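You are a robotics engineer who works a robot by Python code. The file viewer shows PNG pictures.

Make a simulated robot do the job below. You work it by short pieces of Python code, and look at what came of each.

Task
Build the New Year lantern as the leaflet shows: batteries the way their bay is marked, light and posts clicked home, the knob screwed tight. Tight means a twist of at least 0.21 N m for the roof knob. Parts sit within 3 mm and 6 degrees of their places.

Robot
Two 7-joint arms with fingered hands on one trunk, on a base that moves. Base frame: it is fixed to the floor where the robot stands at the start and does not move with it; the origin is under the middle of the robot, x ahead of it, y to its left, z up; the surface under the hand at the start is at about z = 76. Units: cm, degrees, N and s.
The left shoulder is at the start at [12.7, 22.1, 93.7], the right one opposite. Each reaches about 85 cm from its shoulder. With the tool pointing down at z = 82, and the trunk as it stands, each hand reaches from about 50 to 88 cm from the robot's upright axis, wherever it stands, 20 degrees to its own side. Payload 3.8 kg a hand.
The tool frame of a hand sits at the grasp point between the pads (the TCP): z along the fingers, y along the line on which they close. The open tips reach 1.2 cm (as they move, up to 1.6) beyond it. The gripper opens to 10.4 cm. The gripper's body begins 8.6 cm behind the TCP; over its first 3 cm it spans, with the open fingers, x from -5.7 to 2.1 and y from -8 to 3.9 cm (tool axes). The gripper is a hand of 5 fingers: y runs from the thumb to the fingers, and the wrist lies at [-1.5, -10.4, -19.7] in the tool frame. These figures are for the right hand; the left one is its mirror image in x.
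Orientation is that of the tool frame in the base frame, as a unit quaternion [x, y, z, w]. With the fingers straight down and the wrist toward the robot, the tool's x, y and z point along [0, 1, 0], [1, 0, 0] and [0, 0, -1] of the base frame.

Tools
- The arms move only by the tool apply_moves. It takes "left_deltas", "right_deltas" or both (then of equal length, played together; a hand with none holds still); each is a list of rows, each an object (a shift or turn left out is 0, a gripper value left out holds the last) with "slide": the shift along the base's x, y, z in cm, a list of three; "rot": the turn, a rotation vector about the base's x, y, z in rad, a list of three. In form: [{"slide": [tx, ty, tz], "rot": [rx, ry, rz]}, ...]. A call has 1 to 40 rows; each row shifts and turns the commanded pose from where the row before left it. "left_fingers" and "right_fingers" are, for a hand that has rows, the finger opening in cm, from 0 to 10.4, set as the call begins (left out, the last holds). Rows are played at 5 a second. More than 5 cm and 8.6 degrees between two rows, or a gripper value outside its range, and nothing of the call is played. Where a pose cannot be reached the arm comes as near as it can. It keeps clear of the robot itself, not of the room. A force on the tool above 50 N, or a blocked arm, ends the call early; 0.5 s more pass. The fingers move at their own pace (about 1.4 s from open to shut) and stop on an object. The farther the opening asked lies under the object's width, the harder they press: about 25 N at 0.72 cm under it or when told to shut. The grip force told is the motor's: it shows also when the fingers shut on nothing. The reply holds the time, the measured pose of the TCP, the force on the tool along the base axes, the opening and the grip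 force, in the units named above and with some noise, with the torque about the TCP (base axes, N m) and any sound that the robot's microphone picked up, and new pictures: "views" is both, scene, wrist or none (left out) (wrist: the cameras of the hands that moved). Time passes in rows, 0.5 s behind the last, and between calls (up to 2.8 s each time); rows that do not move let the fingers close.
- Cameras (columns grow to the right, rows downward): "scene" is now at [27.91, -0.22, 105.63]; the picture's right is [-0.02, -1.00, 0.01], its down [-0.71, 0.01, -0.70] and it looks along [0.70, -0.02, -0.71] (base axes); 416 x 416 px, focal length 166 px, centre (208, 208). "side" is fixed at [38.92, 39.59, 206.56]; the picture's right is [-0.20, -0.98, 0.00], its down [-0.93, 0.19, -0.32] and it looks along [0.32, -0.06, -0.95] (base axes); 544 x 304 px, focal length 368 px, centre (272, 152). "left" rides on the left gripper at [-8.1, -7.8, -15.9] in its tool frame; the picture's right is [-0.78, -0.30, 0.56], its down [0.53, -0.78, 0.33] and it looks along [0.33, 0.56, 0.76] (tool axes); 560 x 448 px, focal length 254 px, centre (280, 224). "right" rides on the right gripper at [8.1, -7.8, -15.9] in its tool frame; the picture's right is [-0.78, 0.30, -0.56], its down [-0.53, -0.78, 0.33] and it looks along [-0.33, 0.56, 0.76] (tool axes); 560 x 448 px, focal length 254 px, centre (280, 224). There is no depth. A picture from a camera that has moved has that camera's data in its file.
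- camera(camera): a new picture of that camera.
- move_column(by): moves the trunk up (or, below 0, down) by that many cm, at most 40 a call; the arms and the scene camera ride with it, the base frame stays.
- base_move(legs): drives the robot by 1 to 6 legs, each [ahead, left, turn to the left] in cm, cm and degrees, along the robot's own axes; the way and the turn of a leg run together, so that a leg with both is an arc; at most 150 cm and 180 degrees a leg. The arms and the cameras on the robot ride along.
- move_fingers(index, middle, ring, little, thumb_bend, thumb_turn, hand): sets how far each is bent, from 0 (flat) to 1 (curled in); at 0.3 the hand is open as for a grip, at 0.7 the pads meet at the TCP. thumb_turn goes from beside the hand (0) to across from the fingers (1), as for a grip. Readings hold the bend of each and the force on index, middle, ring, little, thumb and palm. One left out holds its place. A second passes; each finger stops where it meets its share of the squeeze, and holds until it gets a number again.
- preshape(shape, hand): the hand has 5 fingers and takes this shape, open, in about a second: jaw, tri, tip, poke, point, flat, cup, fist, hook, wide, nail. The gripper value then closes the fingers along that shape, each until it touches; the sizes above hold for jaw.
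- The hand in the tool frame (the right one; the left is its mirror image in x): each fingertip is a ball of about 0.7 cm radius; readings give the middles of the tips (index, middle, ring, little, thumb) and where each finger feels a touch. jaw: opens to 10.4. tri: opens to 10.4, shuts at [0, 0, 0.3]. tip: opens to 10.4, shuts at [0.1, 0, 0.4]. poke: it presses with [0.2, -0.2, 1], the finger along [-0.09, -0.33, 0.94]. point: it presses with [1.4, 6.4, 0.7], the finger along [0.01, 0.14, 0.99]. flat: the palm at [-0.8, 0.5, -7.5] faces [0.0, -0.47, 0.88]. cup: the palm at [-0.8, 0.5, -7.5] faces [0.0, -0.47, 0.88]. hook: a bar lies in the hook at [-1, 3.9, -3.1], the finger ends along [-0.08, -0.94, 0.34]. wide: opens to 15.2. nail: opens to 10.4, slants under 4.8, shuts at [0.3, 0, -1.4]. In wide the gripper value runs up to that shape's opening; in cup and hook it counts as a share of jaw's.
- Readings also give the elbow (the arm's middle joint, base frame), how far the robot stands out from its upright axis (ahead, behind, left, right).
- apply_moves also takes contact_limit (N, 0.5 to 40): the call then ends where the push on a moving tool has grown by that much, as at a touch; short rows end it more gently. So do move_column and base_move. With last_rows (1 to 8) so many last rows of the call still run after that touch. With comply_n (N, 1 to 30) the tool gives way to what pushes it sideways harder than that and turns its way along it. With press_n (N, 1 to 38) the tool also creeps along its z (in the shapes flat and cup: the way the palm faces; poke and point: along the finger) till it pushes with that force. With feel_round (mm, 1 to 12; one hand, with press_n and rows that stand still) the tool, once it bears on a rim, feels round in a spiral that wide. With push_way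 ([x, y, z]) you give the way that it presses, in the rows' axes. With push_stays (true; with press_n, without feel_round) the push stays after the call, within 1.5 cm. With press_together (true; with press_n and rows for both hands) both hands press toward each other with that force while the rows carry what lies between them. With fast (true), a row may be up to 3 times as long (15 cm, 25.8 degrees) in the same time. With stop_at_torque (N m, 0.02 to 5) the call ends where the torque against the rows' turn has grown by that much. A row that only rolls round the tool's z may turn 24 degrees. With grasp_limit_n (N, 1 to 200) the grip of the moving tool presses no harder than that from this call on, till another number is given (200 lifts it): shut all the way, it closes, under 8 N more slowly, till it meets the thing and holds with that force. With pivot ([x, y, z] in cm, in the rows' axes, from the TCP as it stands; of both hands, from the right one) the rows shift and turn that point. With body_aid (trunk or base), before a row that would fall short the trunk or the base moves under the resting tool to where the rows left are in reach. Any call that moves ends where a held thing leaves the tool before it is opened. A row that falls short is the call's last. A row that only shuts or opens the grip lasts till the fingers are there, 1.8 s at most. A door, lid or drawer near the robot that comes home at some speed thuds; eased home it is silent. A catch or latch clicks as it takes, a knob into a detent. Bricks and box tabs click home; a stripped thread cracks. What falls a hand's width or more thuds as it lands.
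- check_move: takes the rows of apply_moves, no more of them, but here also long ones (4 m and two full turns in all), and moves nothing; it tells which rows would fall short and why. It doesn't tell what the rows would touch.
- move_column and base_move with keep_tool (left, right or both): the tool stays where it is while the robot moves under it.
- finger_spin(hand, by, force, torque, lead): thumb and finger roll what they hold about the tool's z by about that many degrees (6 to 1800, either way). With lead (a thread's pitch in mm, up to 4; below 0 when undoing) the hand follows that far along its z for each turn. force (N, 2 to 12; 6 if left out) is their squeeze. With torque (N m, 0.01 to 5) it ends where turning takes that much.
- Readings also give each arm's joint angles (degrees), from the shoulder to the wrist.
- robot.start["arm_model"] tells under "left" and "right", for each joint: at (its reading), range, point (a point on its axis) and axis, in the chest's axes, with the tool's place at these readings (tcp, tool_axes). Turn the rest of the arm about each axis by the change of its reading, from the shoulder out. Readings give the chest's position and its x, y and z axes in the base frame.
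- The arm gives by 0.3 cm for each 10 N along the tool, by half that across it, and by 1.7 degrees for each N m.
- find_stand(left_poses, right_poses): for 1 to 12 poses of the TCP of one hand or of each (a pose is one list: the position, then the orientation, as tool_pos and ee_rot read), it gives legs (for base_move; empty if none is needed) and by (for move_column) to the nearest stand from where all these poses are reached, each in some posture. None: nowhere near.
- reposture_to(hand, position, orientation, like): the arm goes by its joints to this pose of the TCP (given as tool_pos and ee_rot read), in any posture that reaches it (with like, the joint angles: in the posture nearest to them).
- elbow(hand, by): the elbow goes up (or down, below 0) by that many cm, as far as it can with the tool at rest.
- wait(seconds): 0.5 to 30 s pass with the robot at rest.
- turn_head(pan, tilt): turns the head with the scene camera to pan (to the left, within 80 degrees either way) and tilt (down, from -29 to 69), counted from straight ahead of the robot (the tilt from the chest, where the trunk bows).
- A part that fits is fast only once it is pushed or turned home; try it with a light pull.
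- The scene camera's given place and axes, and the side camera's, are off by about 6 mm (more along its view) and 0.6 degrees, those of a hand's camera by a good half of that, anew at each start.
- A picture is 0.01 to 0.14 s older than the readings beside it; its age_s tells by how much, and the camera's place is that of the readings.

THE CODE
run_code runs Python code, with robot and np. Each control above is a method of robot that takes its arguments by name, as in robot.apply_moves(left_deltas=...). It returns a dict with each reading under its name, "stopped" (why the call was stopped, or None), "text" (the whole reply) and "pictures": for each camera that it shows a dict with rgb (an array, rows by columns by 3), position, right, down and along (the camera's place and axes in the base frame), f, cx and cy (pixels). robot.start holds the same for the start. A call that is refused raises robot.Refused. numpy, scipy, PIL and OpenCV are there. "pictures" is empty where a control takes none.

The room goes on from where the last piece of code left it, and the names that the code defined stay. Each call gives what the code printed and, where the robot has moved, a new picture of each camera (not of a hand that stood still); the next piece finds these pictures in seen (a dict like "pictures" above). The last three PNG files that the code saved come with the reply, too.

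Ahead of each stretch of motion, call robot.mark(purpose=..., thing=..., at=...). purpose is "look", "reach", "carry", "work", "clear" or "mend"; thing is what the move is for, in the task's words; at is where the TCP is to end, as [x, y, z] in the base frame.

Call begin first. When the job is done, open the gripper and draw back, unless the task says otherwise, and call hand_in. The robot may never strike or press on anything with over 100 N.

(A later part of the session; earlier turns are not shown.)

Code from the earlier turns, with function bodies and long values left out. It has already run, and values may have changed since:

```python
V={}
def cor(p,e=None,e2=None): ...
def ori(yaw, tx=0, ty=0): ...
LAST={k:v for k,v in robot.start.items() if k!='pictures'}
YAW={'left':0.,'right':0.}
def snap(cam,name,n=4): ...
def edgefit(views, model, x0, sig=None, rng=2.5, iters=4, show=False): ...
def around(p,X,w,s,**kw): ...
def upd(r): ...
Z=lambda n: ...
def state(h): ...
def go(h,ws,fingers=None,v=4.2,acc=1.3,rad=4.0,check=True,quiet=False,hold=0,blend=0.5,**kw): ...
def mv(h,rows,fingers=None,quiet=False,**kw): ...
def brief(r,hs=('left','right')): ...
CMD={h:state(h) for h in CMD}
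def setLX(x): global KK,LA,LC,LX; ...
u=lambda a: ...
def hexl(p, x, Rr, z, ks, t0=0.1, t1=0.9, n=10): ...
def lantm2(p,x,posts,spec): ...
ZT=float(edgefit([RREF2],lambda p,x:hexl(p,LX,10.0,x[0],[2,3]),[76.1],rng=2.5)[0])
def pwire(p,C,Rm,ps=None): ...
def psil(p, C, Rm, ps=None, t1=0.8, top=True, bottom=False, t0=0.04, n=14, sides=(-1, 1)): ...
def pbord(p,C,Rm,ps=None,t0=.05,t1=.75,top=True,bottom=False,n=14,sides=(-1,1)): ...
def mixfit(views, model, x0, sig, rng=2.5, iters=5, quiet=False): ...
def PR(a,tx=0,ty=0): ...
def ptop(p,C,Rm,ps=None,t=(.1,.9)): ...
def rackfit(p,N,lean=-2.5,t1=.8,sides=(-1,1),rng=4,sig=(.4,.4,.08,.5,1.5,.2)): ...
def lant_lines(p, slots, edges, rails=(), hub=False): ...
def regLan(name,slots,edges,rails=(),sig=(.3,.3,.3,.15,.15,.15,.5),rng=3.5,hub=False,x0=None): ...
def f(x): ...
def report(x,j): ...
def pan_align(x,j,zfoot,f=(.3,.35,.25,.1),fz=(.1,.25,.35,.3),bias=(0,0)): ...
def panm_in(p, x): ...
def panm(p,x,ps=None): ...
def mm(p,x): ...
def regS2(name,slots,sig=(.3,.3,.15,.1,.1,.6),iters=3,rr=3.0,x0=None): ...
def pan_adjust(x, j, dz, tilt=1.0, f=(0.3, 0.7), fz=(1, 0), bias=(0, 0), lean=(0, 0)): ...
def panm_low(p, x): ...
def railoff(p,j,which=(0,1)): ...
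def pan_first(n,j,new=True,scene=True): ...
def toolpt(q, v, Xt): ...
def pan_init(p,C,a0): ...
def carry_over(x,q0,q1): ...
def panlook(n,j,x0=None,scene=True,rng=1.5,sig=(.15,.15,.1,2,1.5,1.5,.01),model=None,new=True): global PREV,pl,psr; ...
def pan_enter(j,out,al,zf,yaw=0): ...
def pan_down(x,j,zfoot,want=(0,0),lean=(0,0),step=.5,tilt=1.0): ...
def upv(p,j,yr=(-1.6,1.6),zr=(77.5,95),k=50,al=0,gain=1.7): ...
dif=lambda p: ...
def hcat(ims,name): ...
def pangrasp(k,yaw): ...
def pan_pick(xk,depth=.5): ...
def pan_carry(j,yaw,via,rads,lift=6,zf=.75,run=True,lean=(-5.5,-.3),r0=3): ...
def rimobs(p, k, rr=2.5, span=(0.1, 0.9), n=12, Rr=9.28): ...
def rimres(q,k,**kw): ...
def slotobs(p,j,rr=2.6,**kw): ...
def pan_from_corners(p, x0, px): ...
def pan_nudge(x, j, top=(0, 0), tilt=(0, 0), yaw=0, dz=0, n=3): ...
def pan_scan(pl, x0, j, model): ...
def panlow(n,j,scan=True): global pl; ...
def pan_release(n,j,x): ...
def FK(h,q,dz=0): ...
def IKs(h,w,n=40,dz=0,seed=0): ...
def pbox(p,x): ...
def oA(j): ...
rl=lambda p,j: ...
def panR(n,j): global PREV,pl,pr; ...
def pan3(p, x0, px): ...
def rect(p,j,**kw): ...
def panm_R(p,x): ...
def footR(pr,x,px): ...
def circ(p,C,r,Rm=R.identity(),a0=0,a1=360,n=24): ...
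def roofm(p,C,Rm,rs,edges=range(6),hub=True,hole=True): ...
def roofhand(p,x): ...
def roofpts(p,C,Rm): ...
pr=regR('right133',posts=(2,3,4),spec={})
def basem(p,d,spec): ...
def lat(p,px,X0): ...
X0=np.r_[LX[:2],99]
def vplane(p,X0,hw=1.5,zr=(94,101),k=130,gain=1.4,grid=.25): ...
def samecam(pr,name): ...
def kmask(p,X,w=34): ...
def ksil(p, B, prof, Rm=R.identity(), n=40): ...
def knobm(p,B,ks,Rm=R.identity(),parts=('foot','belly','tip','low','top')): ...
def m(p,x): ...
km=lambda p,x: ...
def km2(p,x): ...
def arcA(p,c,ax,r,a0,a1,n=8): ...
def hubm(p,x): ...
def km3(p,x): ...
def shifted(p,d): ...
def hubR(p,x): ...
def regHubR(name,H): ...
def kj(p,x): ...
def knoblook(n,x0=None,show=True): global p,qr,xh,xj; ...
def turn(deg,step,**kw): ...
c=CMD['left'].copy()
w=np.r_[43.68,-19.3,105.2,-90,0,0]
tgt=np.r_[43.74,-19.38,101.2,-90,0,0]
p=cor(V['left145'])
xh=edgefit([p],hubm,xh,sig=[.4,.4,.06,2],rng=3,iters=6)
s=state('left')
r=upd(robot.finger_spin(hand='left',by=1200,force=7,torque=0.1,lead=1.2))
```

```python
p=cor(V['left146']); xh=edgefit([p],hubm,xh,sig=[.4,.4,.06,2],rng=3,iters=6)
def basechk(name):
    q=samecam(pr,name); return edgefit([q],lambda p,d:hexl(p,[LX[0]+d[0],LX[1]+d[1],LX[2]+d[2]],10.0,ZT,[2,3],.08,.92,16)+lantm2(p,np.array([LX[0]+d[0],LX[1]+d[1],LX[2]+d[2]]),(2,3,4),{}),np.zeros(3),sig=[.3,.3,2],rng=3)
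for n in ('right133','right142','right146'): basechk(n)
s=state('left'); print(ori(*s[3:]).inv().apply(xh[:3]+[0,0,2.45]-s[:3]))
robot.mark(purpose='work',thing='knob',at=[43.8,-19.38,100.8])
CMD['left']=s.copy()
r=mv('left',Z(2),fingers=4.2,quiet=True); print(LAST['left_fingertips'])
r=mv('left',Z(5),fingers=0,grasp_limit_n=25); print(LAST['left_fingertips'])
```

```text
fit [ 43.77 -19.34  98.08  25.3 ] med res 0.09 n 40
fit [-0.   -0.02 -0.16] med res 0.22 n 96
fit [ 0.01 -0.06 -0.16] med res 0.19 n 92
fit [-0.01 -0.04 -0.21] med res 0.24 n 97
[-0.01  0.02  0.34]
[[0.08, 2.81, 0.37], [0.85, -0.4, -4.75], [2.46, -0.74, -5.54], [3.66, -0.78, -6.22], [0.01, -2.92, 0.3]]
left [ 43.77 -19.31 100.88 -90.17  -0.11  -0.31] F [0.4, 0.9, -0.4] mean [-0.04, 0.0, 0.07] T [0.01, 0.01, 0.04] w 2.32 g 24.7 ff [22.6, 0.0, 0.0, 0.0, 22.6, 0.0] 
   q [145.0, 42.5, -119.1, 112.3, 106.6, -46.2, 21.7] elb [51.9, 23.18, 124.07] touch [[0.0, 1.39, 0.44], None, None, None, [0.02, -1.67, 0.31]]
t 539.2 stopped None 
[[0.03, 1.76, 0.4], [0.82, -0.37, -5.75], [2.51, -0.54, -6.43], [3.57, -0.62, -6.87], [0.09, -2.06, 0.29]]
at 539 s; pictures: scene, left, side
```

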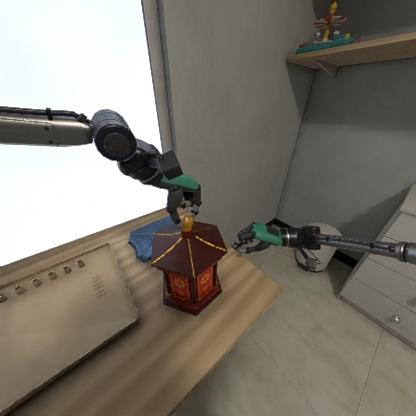

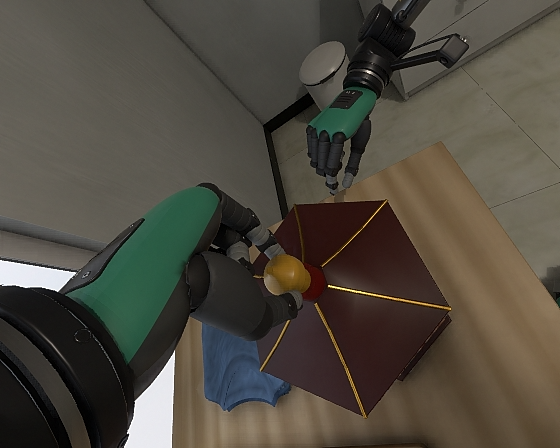

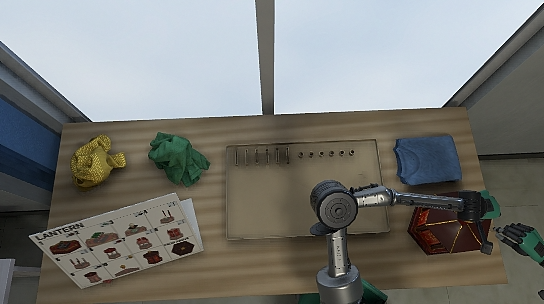

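```python
def tw(deg,step,pre=0,**kw):
    n=int(round(abs(deg)/step)); rows=[{'slide':[0,0,0]}]*pre+[{'rot':[0,0,float(np.radians(deg/n))]}]*n
    y0=state('left')[3]; r=upd(robot.apply_moves(left_deltas=rows,**kw)); YAW['left']=y0; CMD['left']=state('left'); YAW['left']=CMD['left'][3]
    print('turned',round(CMD['left'][3]-y0,1)); brief(r,('left',)); print(r.get('heard'),LAST['left_fingertips'][0],LAST['left_fingertips'][4]); return r
r=tw(-60,2,pre=3,press_n=8,stop_at_torque=.22)
for cam in ('left','right'): snap(cam,cam+'147')
p=cor(V['left147']); xh=edgefit([p],hubm,xh,sig=[.4,.4,.06,3],rng=4,iters=7); basechk('right147')
hcat([around(p,xh[:3],150,3,gain=1.4,lines=hubm(p,xh)),vplane(samecam(pr,'right147'),X0,hw=3,zr=(96,105),k=90)],'a.png')
```

```text
turned -15.7
left [  43.8   -19.38  100.82 -105.84   -0.44    0.21] F [-1.8, 0.6, 1.6] mean None T [0.02, 0.0, 0.24] w 2.33 g 25.2 ff [23.2, 0.1, 0.0, 0.1, 24.6, 0.1] 
   q [136.7, 44.8, -111.7, 107.6, 115.5, -49.4, -2.6] elb [53.31, 23.07, 121.19] touch [[0.01, 1.54, 0.33], None, None, None, [-0.11, -1.61, 0.26]]
t 543.9 stopped stopped in row 12 (left hand): the torque grew by the amount asked; the commanded pose is now the measured one 
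None [0.03, 1.76, 0.4] [-0.12, -2.11, 0.17]
fit [ 43.7  -19.48  98.02  24.14] med res 0.1 n 39
fit [-0.01 -0.11 -0.27] med res 0.21 n 93
at 544 s; pictures: scene, left, side, a.png
```

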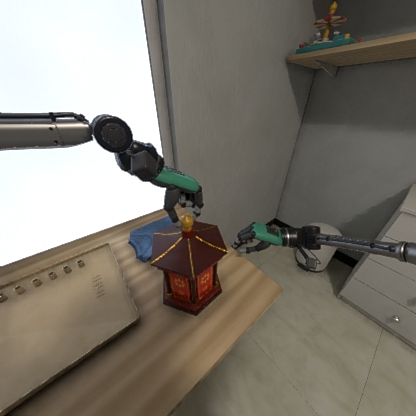

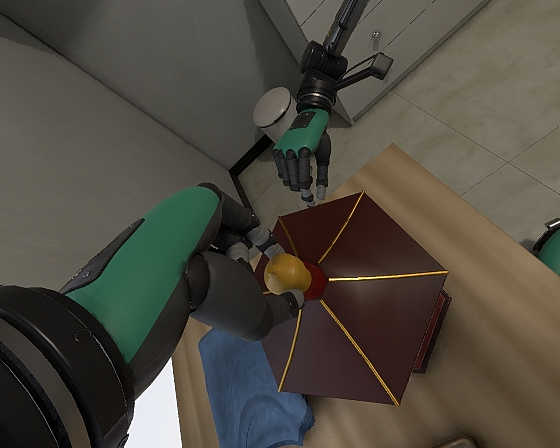

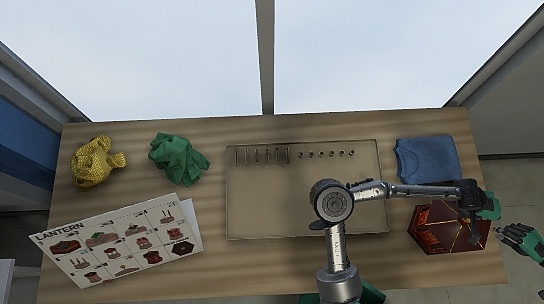

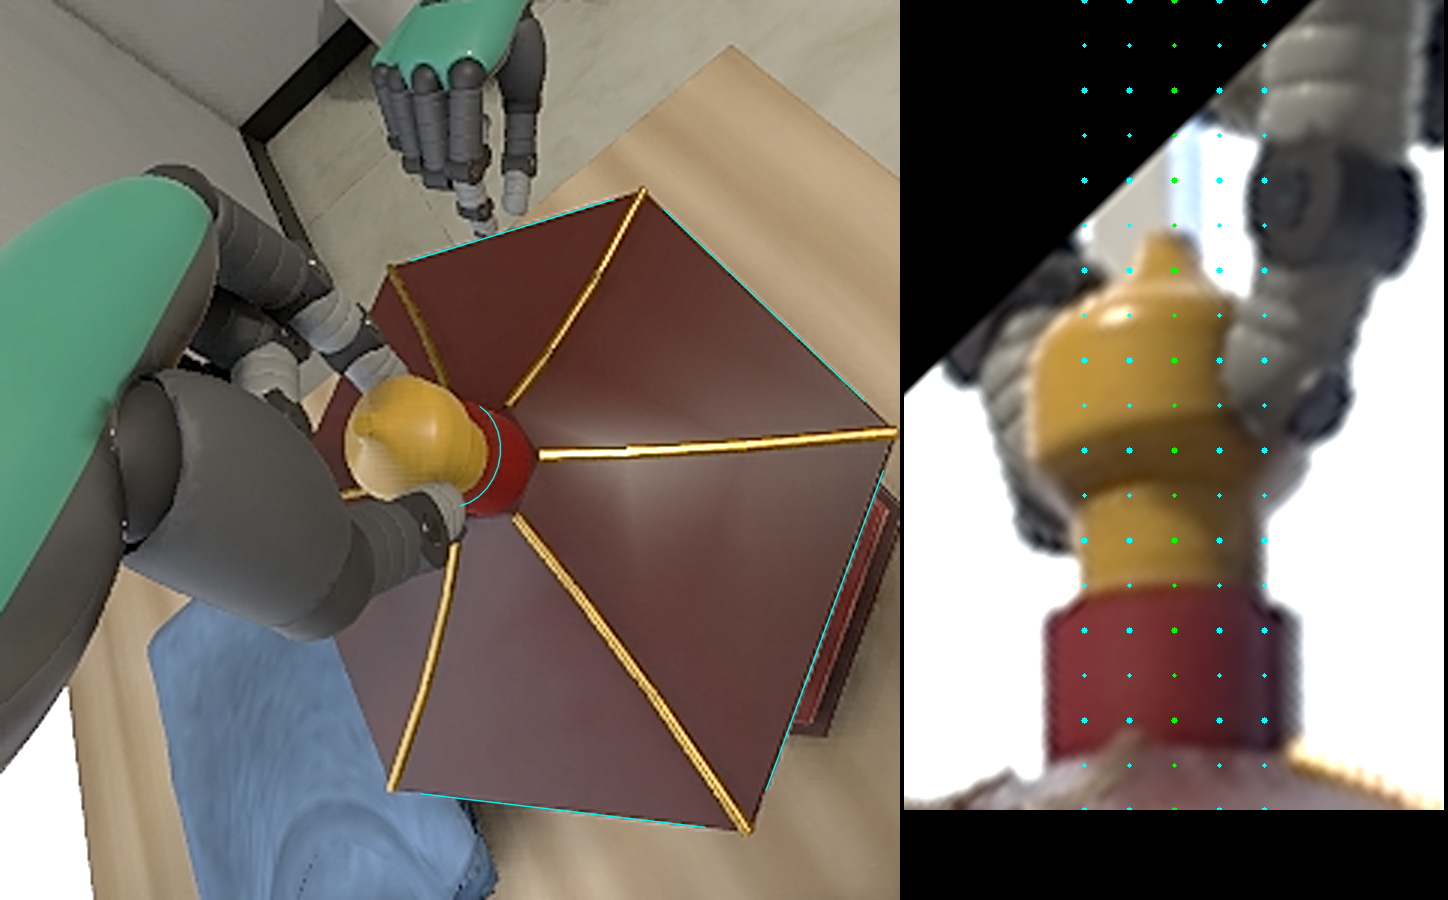

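```python
robot.mark(purpose="work",thing="roof knob: last twist to tight",at=[43.8,-19.4,100.8])
r=tw(-4,1,pre=1,press_n=8,stop_at_torque=.07)
print(LAST['left_torque'],LAST['left_contact_force'],LAST['left_tool_pos'],LAST.get('stopped'))
print([l for l in LAST['text'].split('\n') if 'sound' in l or 'crack' in l or 'heard' in l or 'mean' in l or 'stopped' in l or 'finger forces' in l])
print(state('left'))
```

```text
turned -3.3
left [  43.79  -19.39  100.84 -109.12   -0.9     0.07] F [-2.7, 1.9, 7.8] mean None T [0.06, -0.01, 0.25] w 2.3 g 24.8 ff [24.0, 0.0, 0.0, 0.0, 26.3, 0.0] 
   q [134.6, 45.2, -110.0, 106.5, 117.4, -50.2, -7.7] elb [53.7, 22.78, 120.62] touch [[-0.06, 1.52, 0.44], None, None, None, [-0.07, -1.69, 0.35]]
t 545.5 stopped None 
None [-0.07, 1.84, 0.42] [-0.12, -2.11, 0.17]
[0.06, -0.01, 0.25] [-2.7, 1.9, 7.8] [43.83, -19.45, 100.88] None
['left_finger forces: [24.0, 0.0, 0.0, 0.0, 26.3, 0.0]', 'right_finger forces: [0.0, 0.1, 0.0, 0.0, 0.0, 0.1]']
[  43.79  -19.39  100.84 -109.12   -0.9     0.07]
at 546 s; pictures: scene, left, side
```

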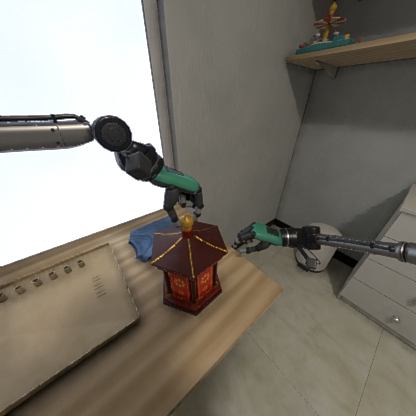

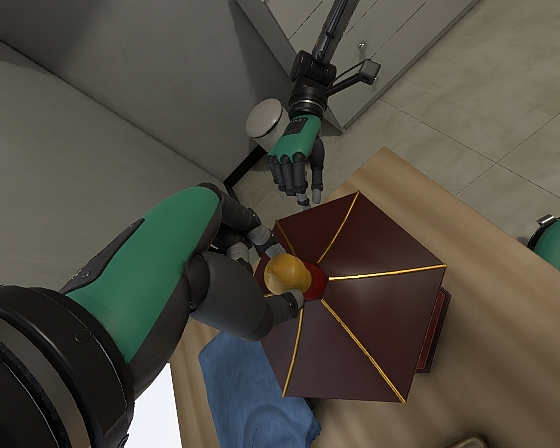

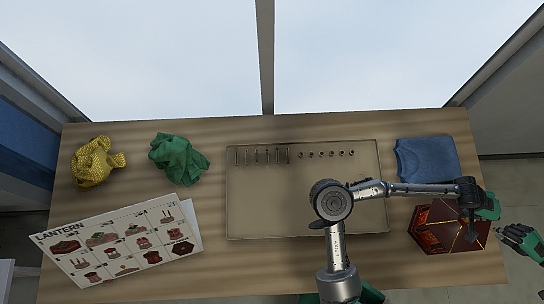

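```python
snap('left','left148'); p=cor(V['left148']); xh2=edgefit([p],hubm,xh,sig=[.4,.4,.06,3],rng=4,iters=7); print(xh,xh2)
snap('right','right148'); print(basechk('right148'))
```

```text
fit [ 43.69 -19.41  98.06  23.92] med res 0.1 n 38
[ 43.7  -19.48  98.02  24.14] [ 43.69 -19.41  98.06  23.92]
fit [-0.   -0.17 -0.28] med res 0.22 n 92
[-0.   -0.17 -0.28]
at 546 s; pictures: none, as the robot has not moved
```

```python
r=tw(-6,1,pre=1,press_n=8,stop_at_torque=.07)
print(LAST['left_torque'],LAST['left_contact_force'],LAST['left_tool_pos'],LAST.get('stopped'))
print([l for l in LAST['text'].split('\n') if 'sound' in l or 'crack' in l or 'heard' in l or 'mean' in l or 'stopped' in l or 'finger forces' in l])
```

```text
turned -6.2
left [  43.79  -19.4   100.84 -115.28   -0.91    0.25] F [-1.2, 1.3, 9.3] mean None T [-0.01, 0.0, 0.29] w 2.3 g 24.6 ff [24.6, 0.0, 0.0, 0.0, 26.6, 0.1] 
   q [131.6, 45.0, -107.2, 104.1, 120.9, -52.8, -16.4] elb [54.15, 22.42, 119.72] touch [[-0.16, 1.56, 0.38], None, None, None, [-0.08, -1.69, 0.31]]
t 547.2 stopped None 
None [-0.07, 1.84, 0.42] [-0.12, -2.11, 0.17]
[-0.01, 0.0, 0.29] [-1.2, 1.3, 9.3] [43.81, -19.46, 100.87] None
['left_finger forces: [24.6, 0.0, 0.0, 0.0, 26.6, 0.1]', 'right_finger forces: [0.1, 0.1, 0.0, 0.0, 0.0, 0.0]']
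at 547 s; pictures: scene, left, side
```

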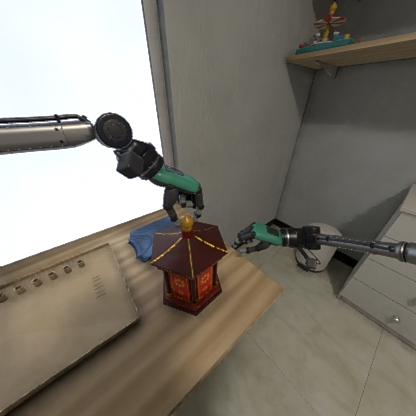

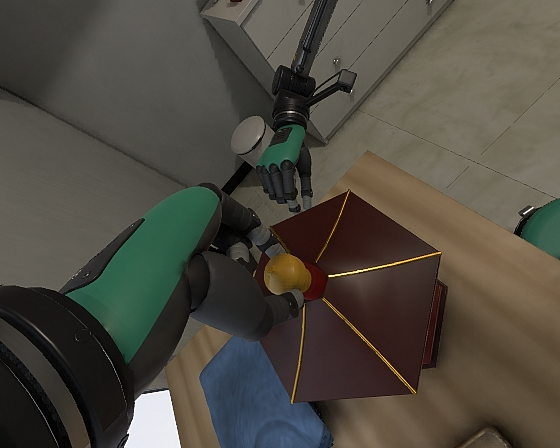

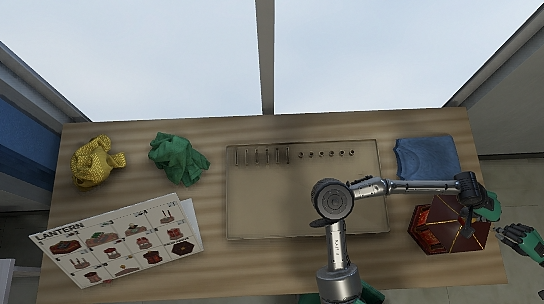

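```python
snap('left','left149'); p=cor(V['left149']); xh3=edgefit([p],hubm,xh2,sig=[.4,.4,.06,3],rng=4,iters=7); print(xh2,xh3)
snap('right','right149'); print(basechk('right149'))
print(LAST['text'][:400])
print(state('left'),state('right'))
```

```text
fit [ 43.72 -19.43  98.08  23.33] med res 0.08 n 36
[ 43.69 -19.41  98.06  23.92] [ 43.72 -19.43  98.08  23.33]
fit [ 0.01 -0.14 -0.39] med res 0.21 n 90
[ 0.01 -0.14 -0.39]
time: 547.2
left_tool_pos: [43.81, -19.46, 100.87]
left_ee_rot: [0.976, -0.219, 0.0, 0.008]
left_contact_force: [-1.2, 1.3, 9.3]
left_torque: [-0.01, 0.0, 0.29]
left_grip_width: 2.3
left_grip_force: 24.6
left_shape: tip
left_bend: [0.61, 1.0, 1.0, 1.0, 0.58, 1.0]
left_finger forces: [24.6, 0.0, 0.0, 0.0, 26.6, 0.1]
left_fingertips: [[-0.07, 1.84, 0.42], [0.84, -0.23, -5.91], [2.52, -0.48, -6.47], 
[  43.79  -19.4   100.84 -115.28   -0.91    0.25] [  37.82  -35.99   83.04 -326.69  -44.95   -0.31]
at 547 s; pictures: none, as the robot has not moved
```

```python
CMD['left']=state('left'); CMD['right']=state('right')
up=[[0,0,1.5],[0,0,2.5],[0,0,3],[.5,1.5,2.5],[1,3,1],[1,3.5,0],[1,3.5,0],[.7,2.5,0],[.3,1.2,0]]
rz=[0,0,0,.05,.1,.12,.12,.1,.05]
Ld=[dict(slide=s,rot=[0,0,a]) for s,a in zip(up,rz)]
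wts=np.array([.5,1,1.4,1.5,1.5,1.5,1.3,.9,.4])
Rd=[dict(slide=list(map(float,np.array([-.594,-.382,.706])*w))) for w in wts]
print(robot.check_move(left_deltas=Ld,right_deltas=Rd)['text'])
```

```text
every row is in reach
left fingertips at the last pose, as now bent (base frame): [[48.4, -6.1, 110.5], [49.2, -4.0, 116.8], [50.8, -3.5, 117.3], [52.0, -3.4, 117.9], [48.1, -2.2, 110.6]]
right fingertips at the last pose, as now bent (base frame): [[33.2, -39.0, 91.0], [29.4, -42.6, 93.1], [29.6, -44.4, 93.6], [29.8, -45.6, 93.9], [31.1, -40.4, 88.7]]
at 547 s; pictures: scene, side
```

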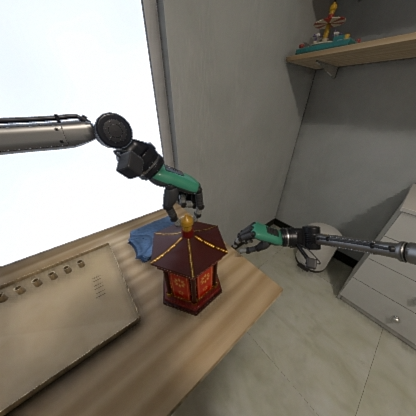

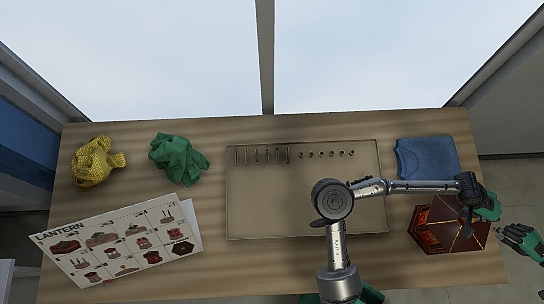

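```python
robot.mark(purpose="clear",thing="roof knob: let go and draw both hands back",at=[48.3,-4.2,111.3])
r=robot.apply_moves(left_deltas=[{},{},{}],left_fingers=5.5)
print(r['left_grip_width'],r['left_finger forces'],r['left_contact_force'],r['left_torque'],r['left_tool_pos'],r['stopped'])
if r['left_grip_width']>3.6 and max(r['left_finger forces'])<1.0:
    r=robot.apply_moves(left_deltas=Ld,right_deltas=Rd,left_fingers=7,right_fingers=7,views='both')
    print(r['text'])
```

```text
5.53 [0.1, 0.0, 0.1, 0.0, 0.1, 0.0] [-0.8, 0.5, 0.6] [0.02, 0.02, -0.02] [43.85, -19.48, 100.89] None
time: 552.6
left_tool_pos: [48.06, -4.38, 110.84]
left_ee_rot: [0.999, 0.043, 0.0, 0.005]
left_contact_force: [-0.2, 0.5, -0.1]
left_torque: [0.04, -0.01, -0.05]
left_grip_width: 6.96
left_grip_force: 0.1
left_shape: tip
left_bend: [0.42, 0.93, 0.95, 0.96, 0.45, 0.99]
left_finger forces: [0.1, 0.0, 0.1, 0.0, 0.0, 0.0]
left_fingertips: [[0.0, 4.21, 0.4], [0.92, -0.48, -4.67], [2.53, -0.72, -5.51], [3.6, -0.85, -6.18], [-0.07, -4.19, 0.26]]
left_joint angles: [150.9, 72.1, -102.7, 121.8, 112.0, -74.1, 14.7]
left_elbow: [51.68, 36.45, 117.4]
right_tool_pos: [31.79, -39.71, 89.95]
right_ee_rot: [0.44, 0.813, 0.336, 0.183]
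right_contact_force: [-1.2, 0.4, -0.6]
right_torque: [0.02, -0.02, 0.0]
right_grip_width: 6.79
right_grip_force: 0.1
right_shape: tip
right_bend: [0.43, 0.93, 0.95, 0.96, 0.44, 1.0]
right_finger forces: [0.1, 0.0, 0.0, 0.0, 0.0, 0.1]
right_fingertips: [[-0.07, 4.2, 0.37], [-0.85, -0.4, -4.7], [-2.59, -0.82, -5.62], [-3.62, -0.85, -6.29], [0.02, -4.3, 0.33]]
right_joint angles: [108.6, 58.0, -121.2, 78.6, 13.3, 61.1, 66.7]
right_elbow: [-10.19, -35.54, 109.94]
left joints allow a turn about the tool's z of: [140.0, -180.0]
right joints allow a turn about the tool's z of: [70.0, -280.0]
trunk travel left (down, up): [-17.5, 28.1]
robot x, y, heading: [5.95, 13.82, -46.5]
stands out: [61.9, 36.4, 56.0, 52.4]
chest position: [7.93, 11.63, 109.93]
chest axes: [[0.6753, -0.7081, -0.2065], [0.7237, 0.6901, 0.0001], [0.1424, -0.1495, 0.9785]]
head pan, tilt: [-1.3, 20.7]
at 553 s; pictures: scene, right, left, side
```

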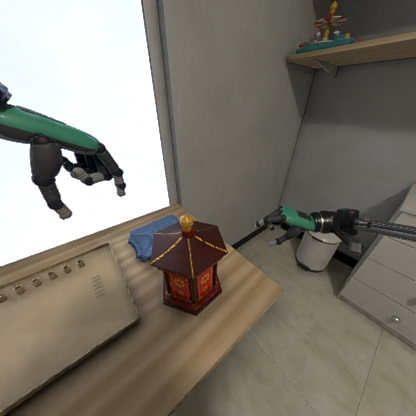

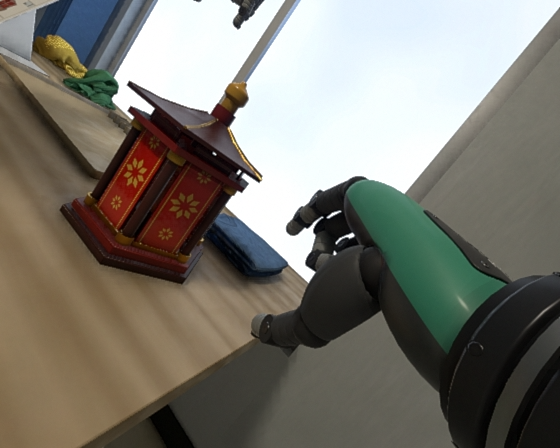

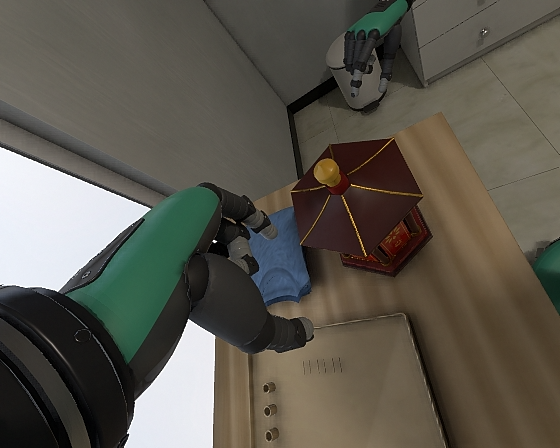

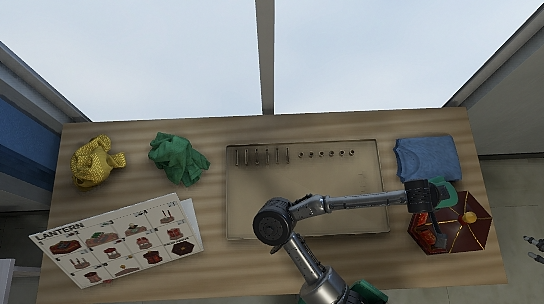

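```python
from PIL import Image
a=robot.camera(camera='right')['pictures']['right']['rgb']
Image.fromarray(a[60:300,40:300]).resize((1040,960),Image.LANCZOS).save('/tmp/f1.png')
s=np.mean([robot.camera(camera='side')['pictures']['side']['rgb'].astype(float) for _ in range(4)],0).astype('uint8')
Image.fromarray(s[185:295,22:210]).resize((1316,770),Image.LANCZOS).save('/tmp/f2.png')
l=robot.camera(camera='left')['pictures']['left']['rgb']
Image.fromarray(l[120:290,275:450]).resize((1050,1020),Image.LANCZOS).save('/tmp/f3.png')
```

```text
at 553 s; pictures: f1.png, f2.png, f3.png
```

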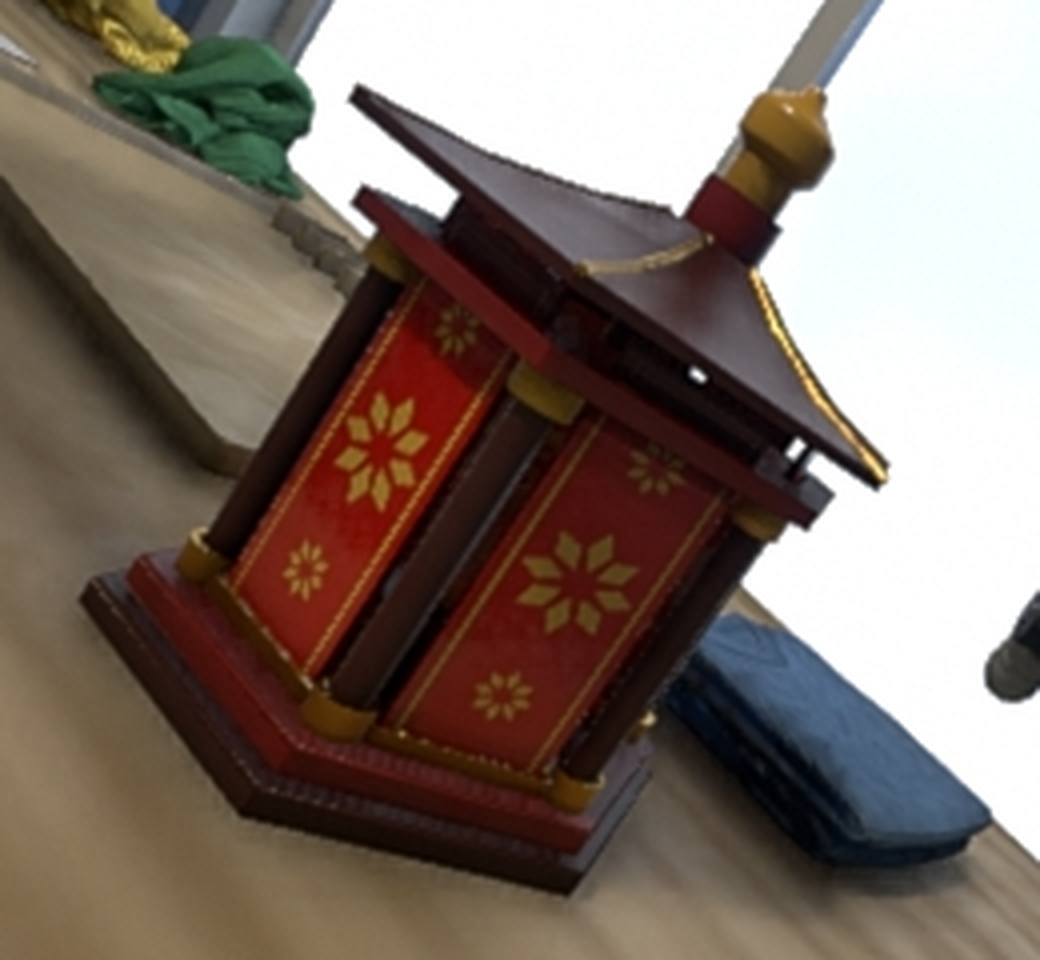

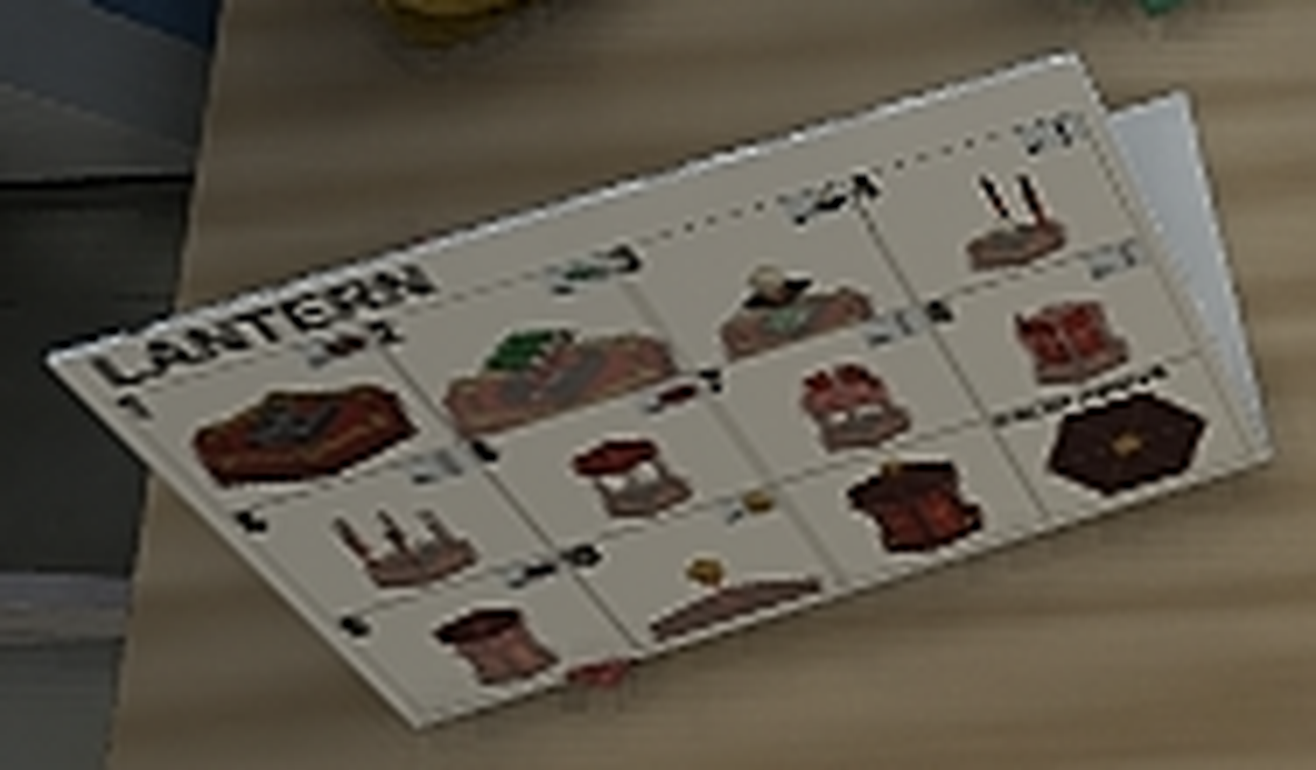

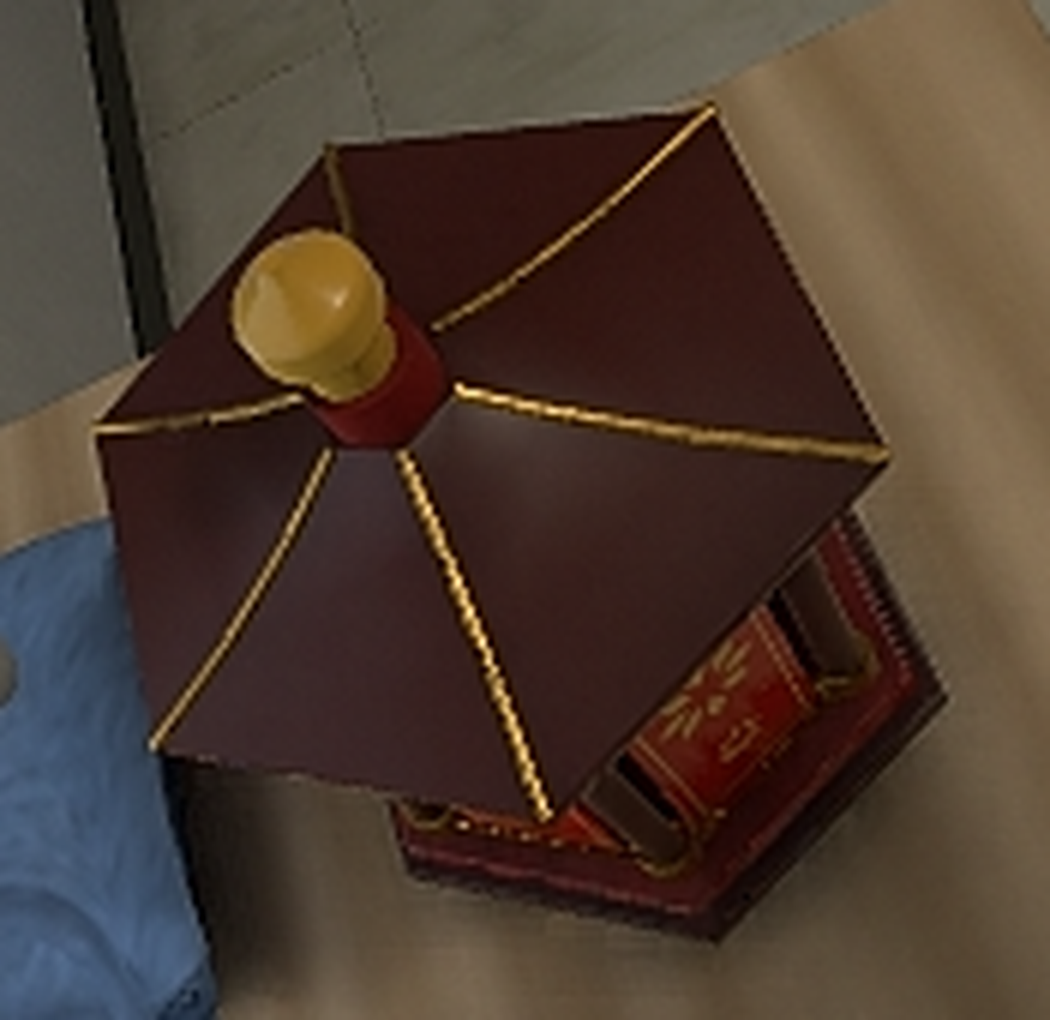

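```python
s0=robot.start['pictures']['side']['rgb']
Image.fromarray(np.vstack([s0[100:304],s[100:304]])).resize((1360,1020),Image.LANCZOS).save('/tmp/g1.png')
Image.fromarray(np.hstack([s0[255:300,80:140],s[255:300,80:140]])).resize((1200,450),Image.LANCZOS).save('/tmp/g2.png')
```

```text
at 553 s; pictures: g1.png, g2.png
```

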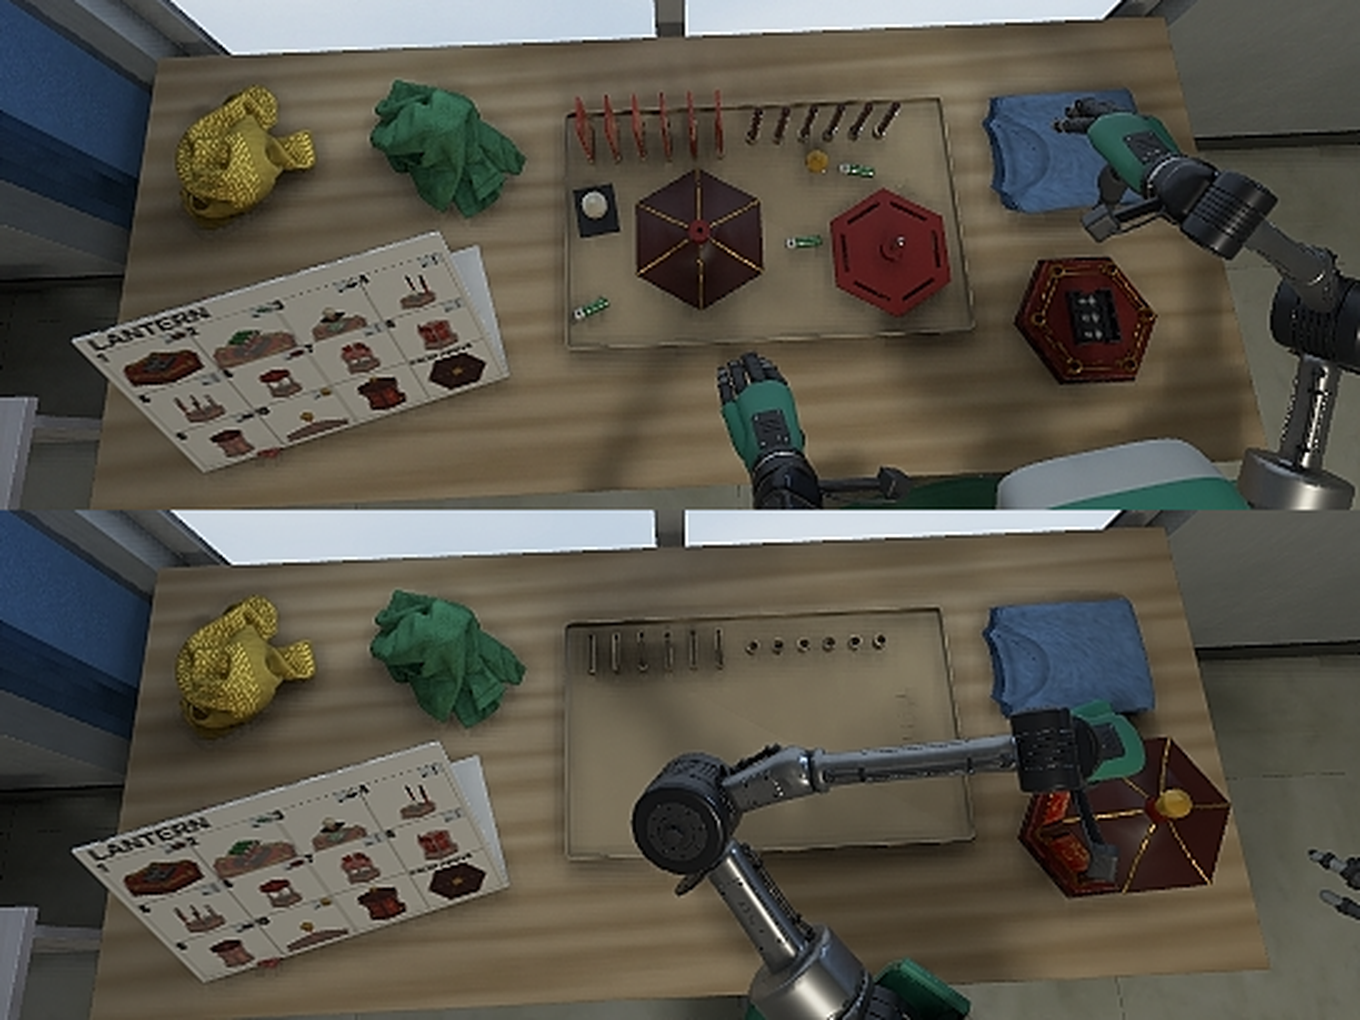

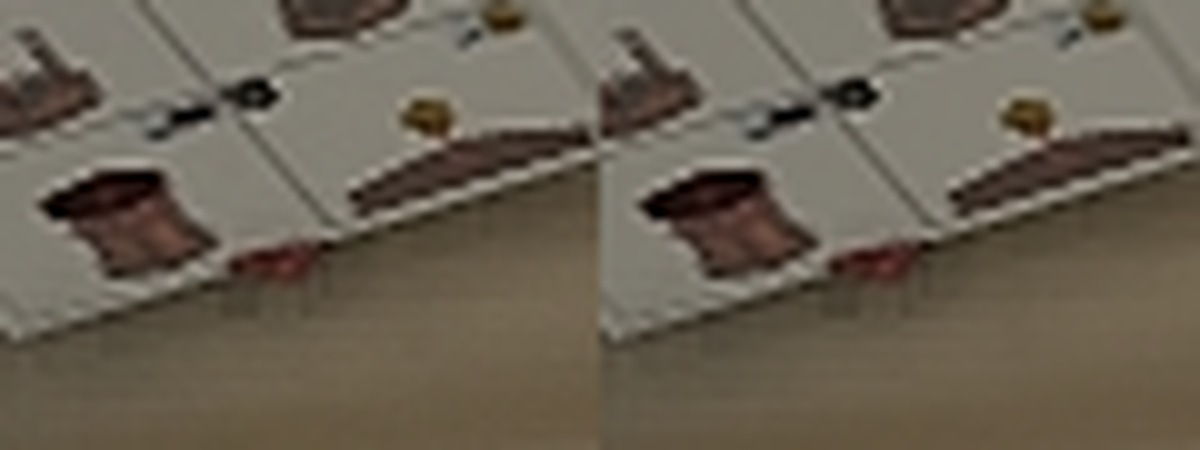

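Request:
hand_in()

```text
Handed in.
```

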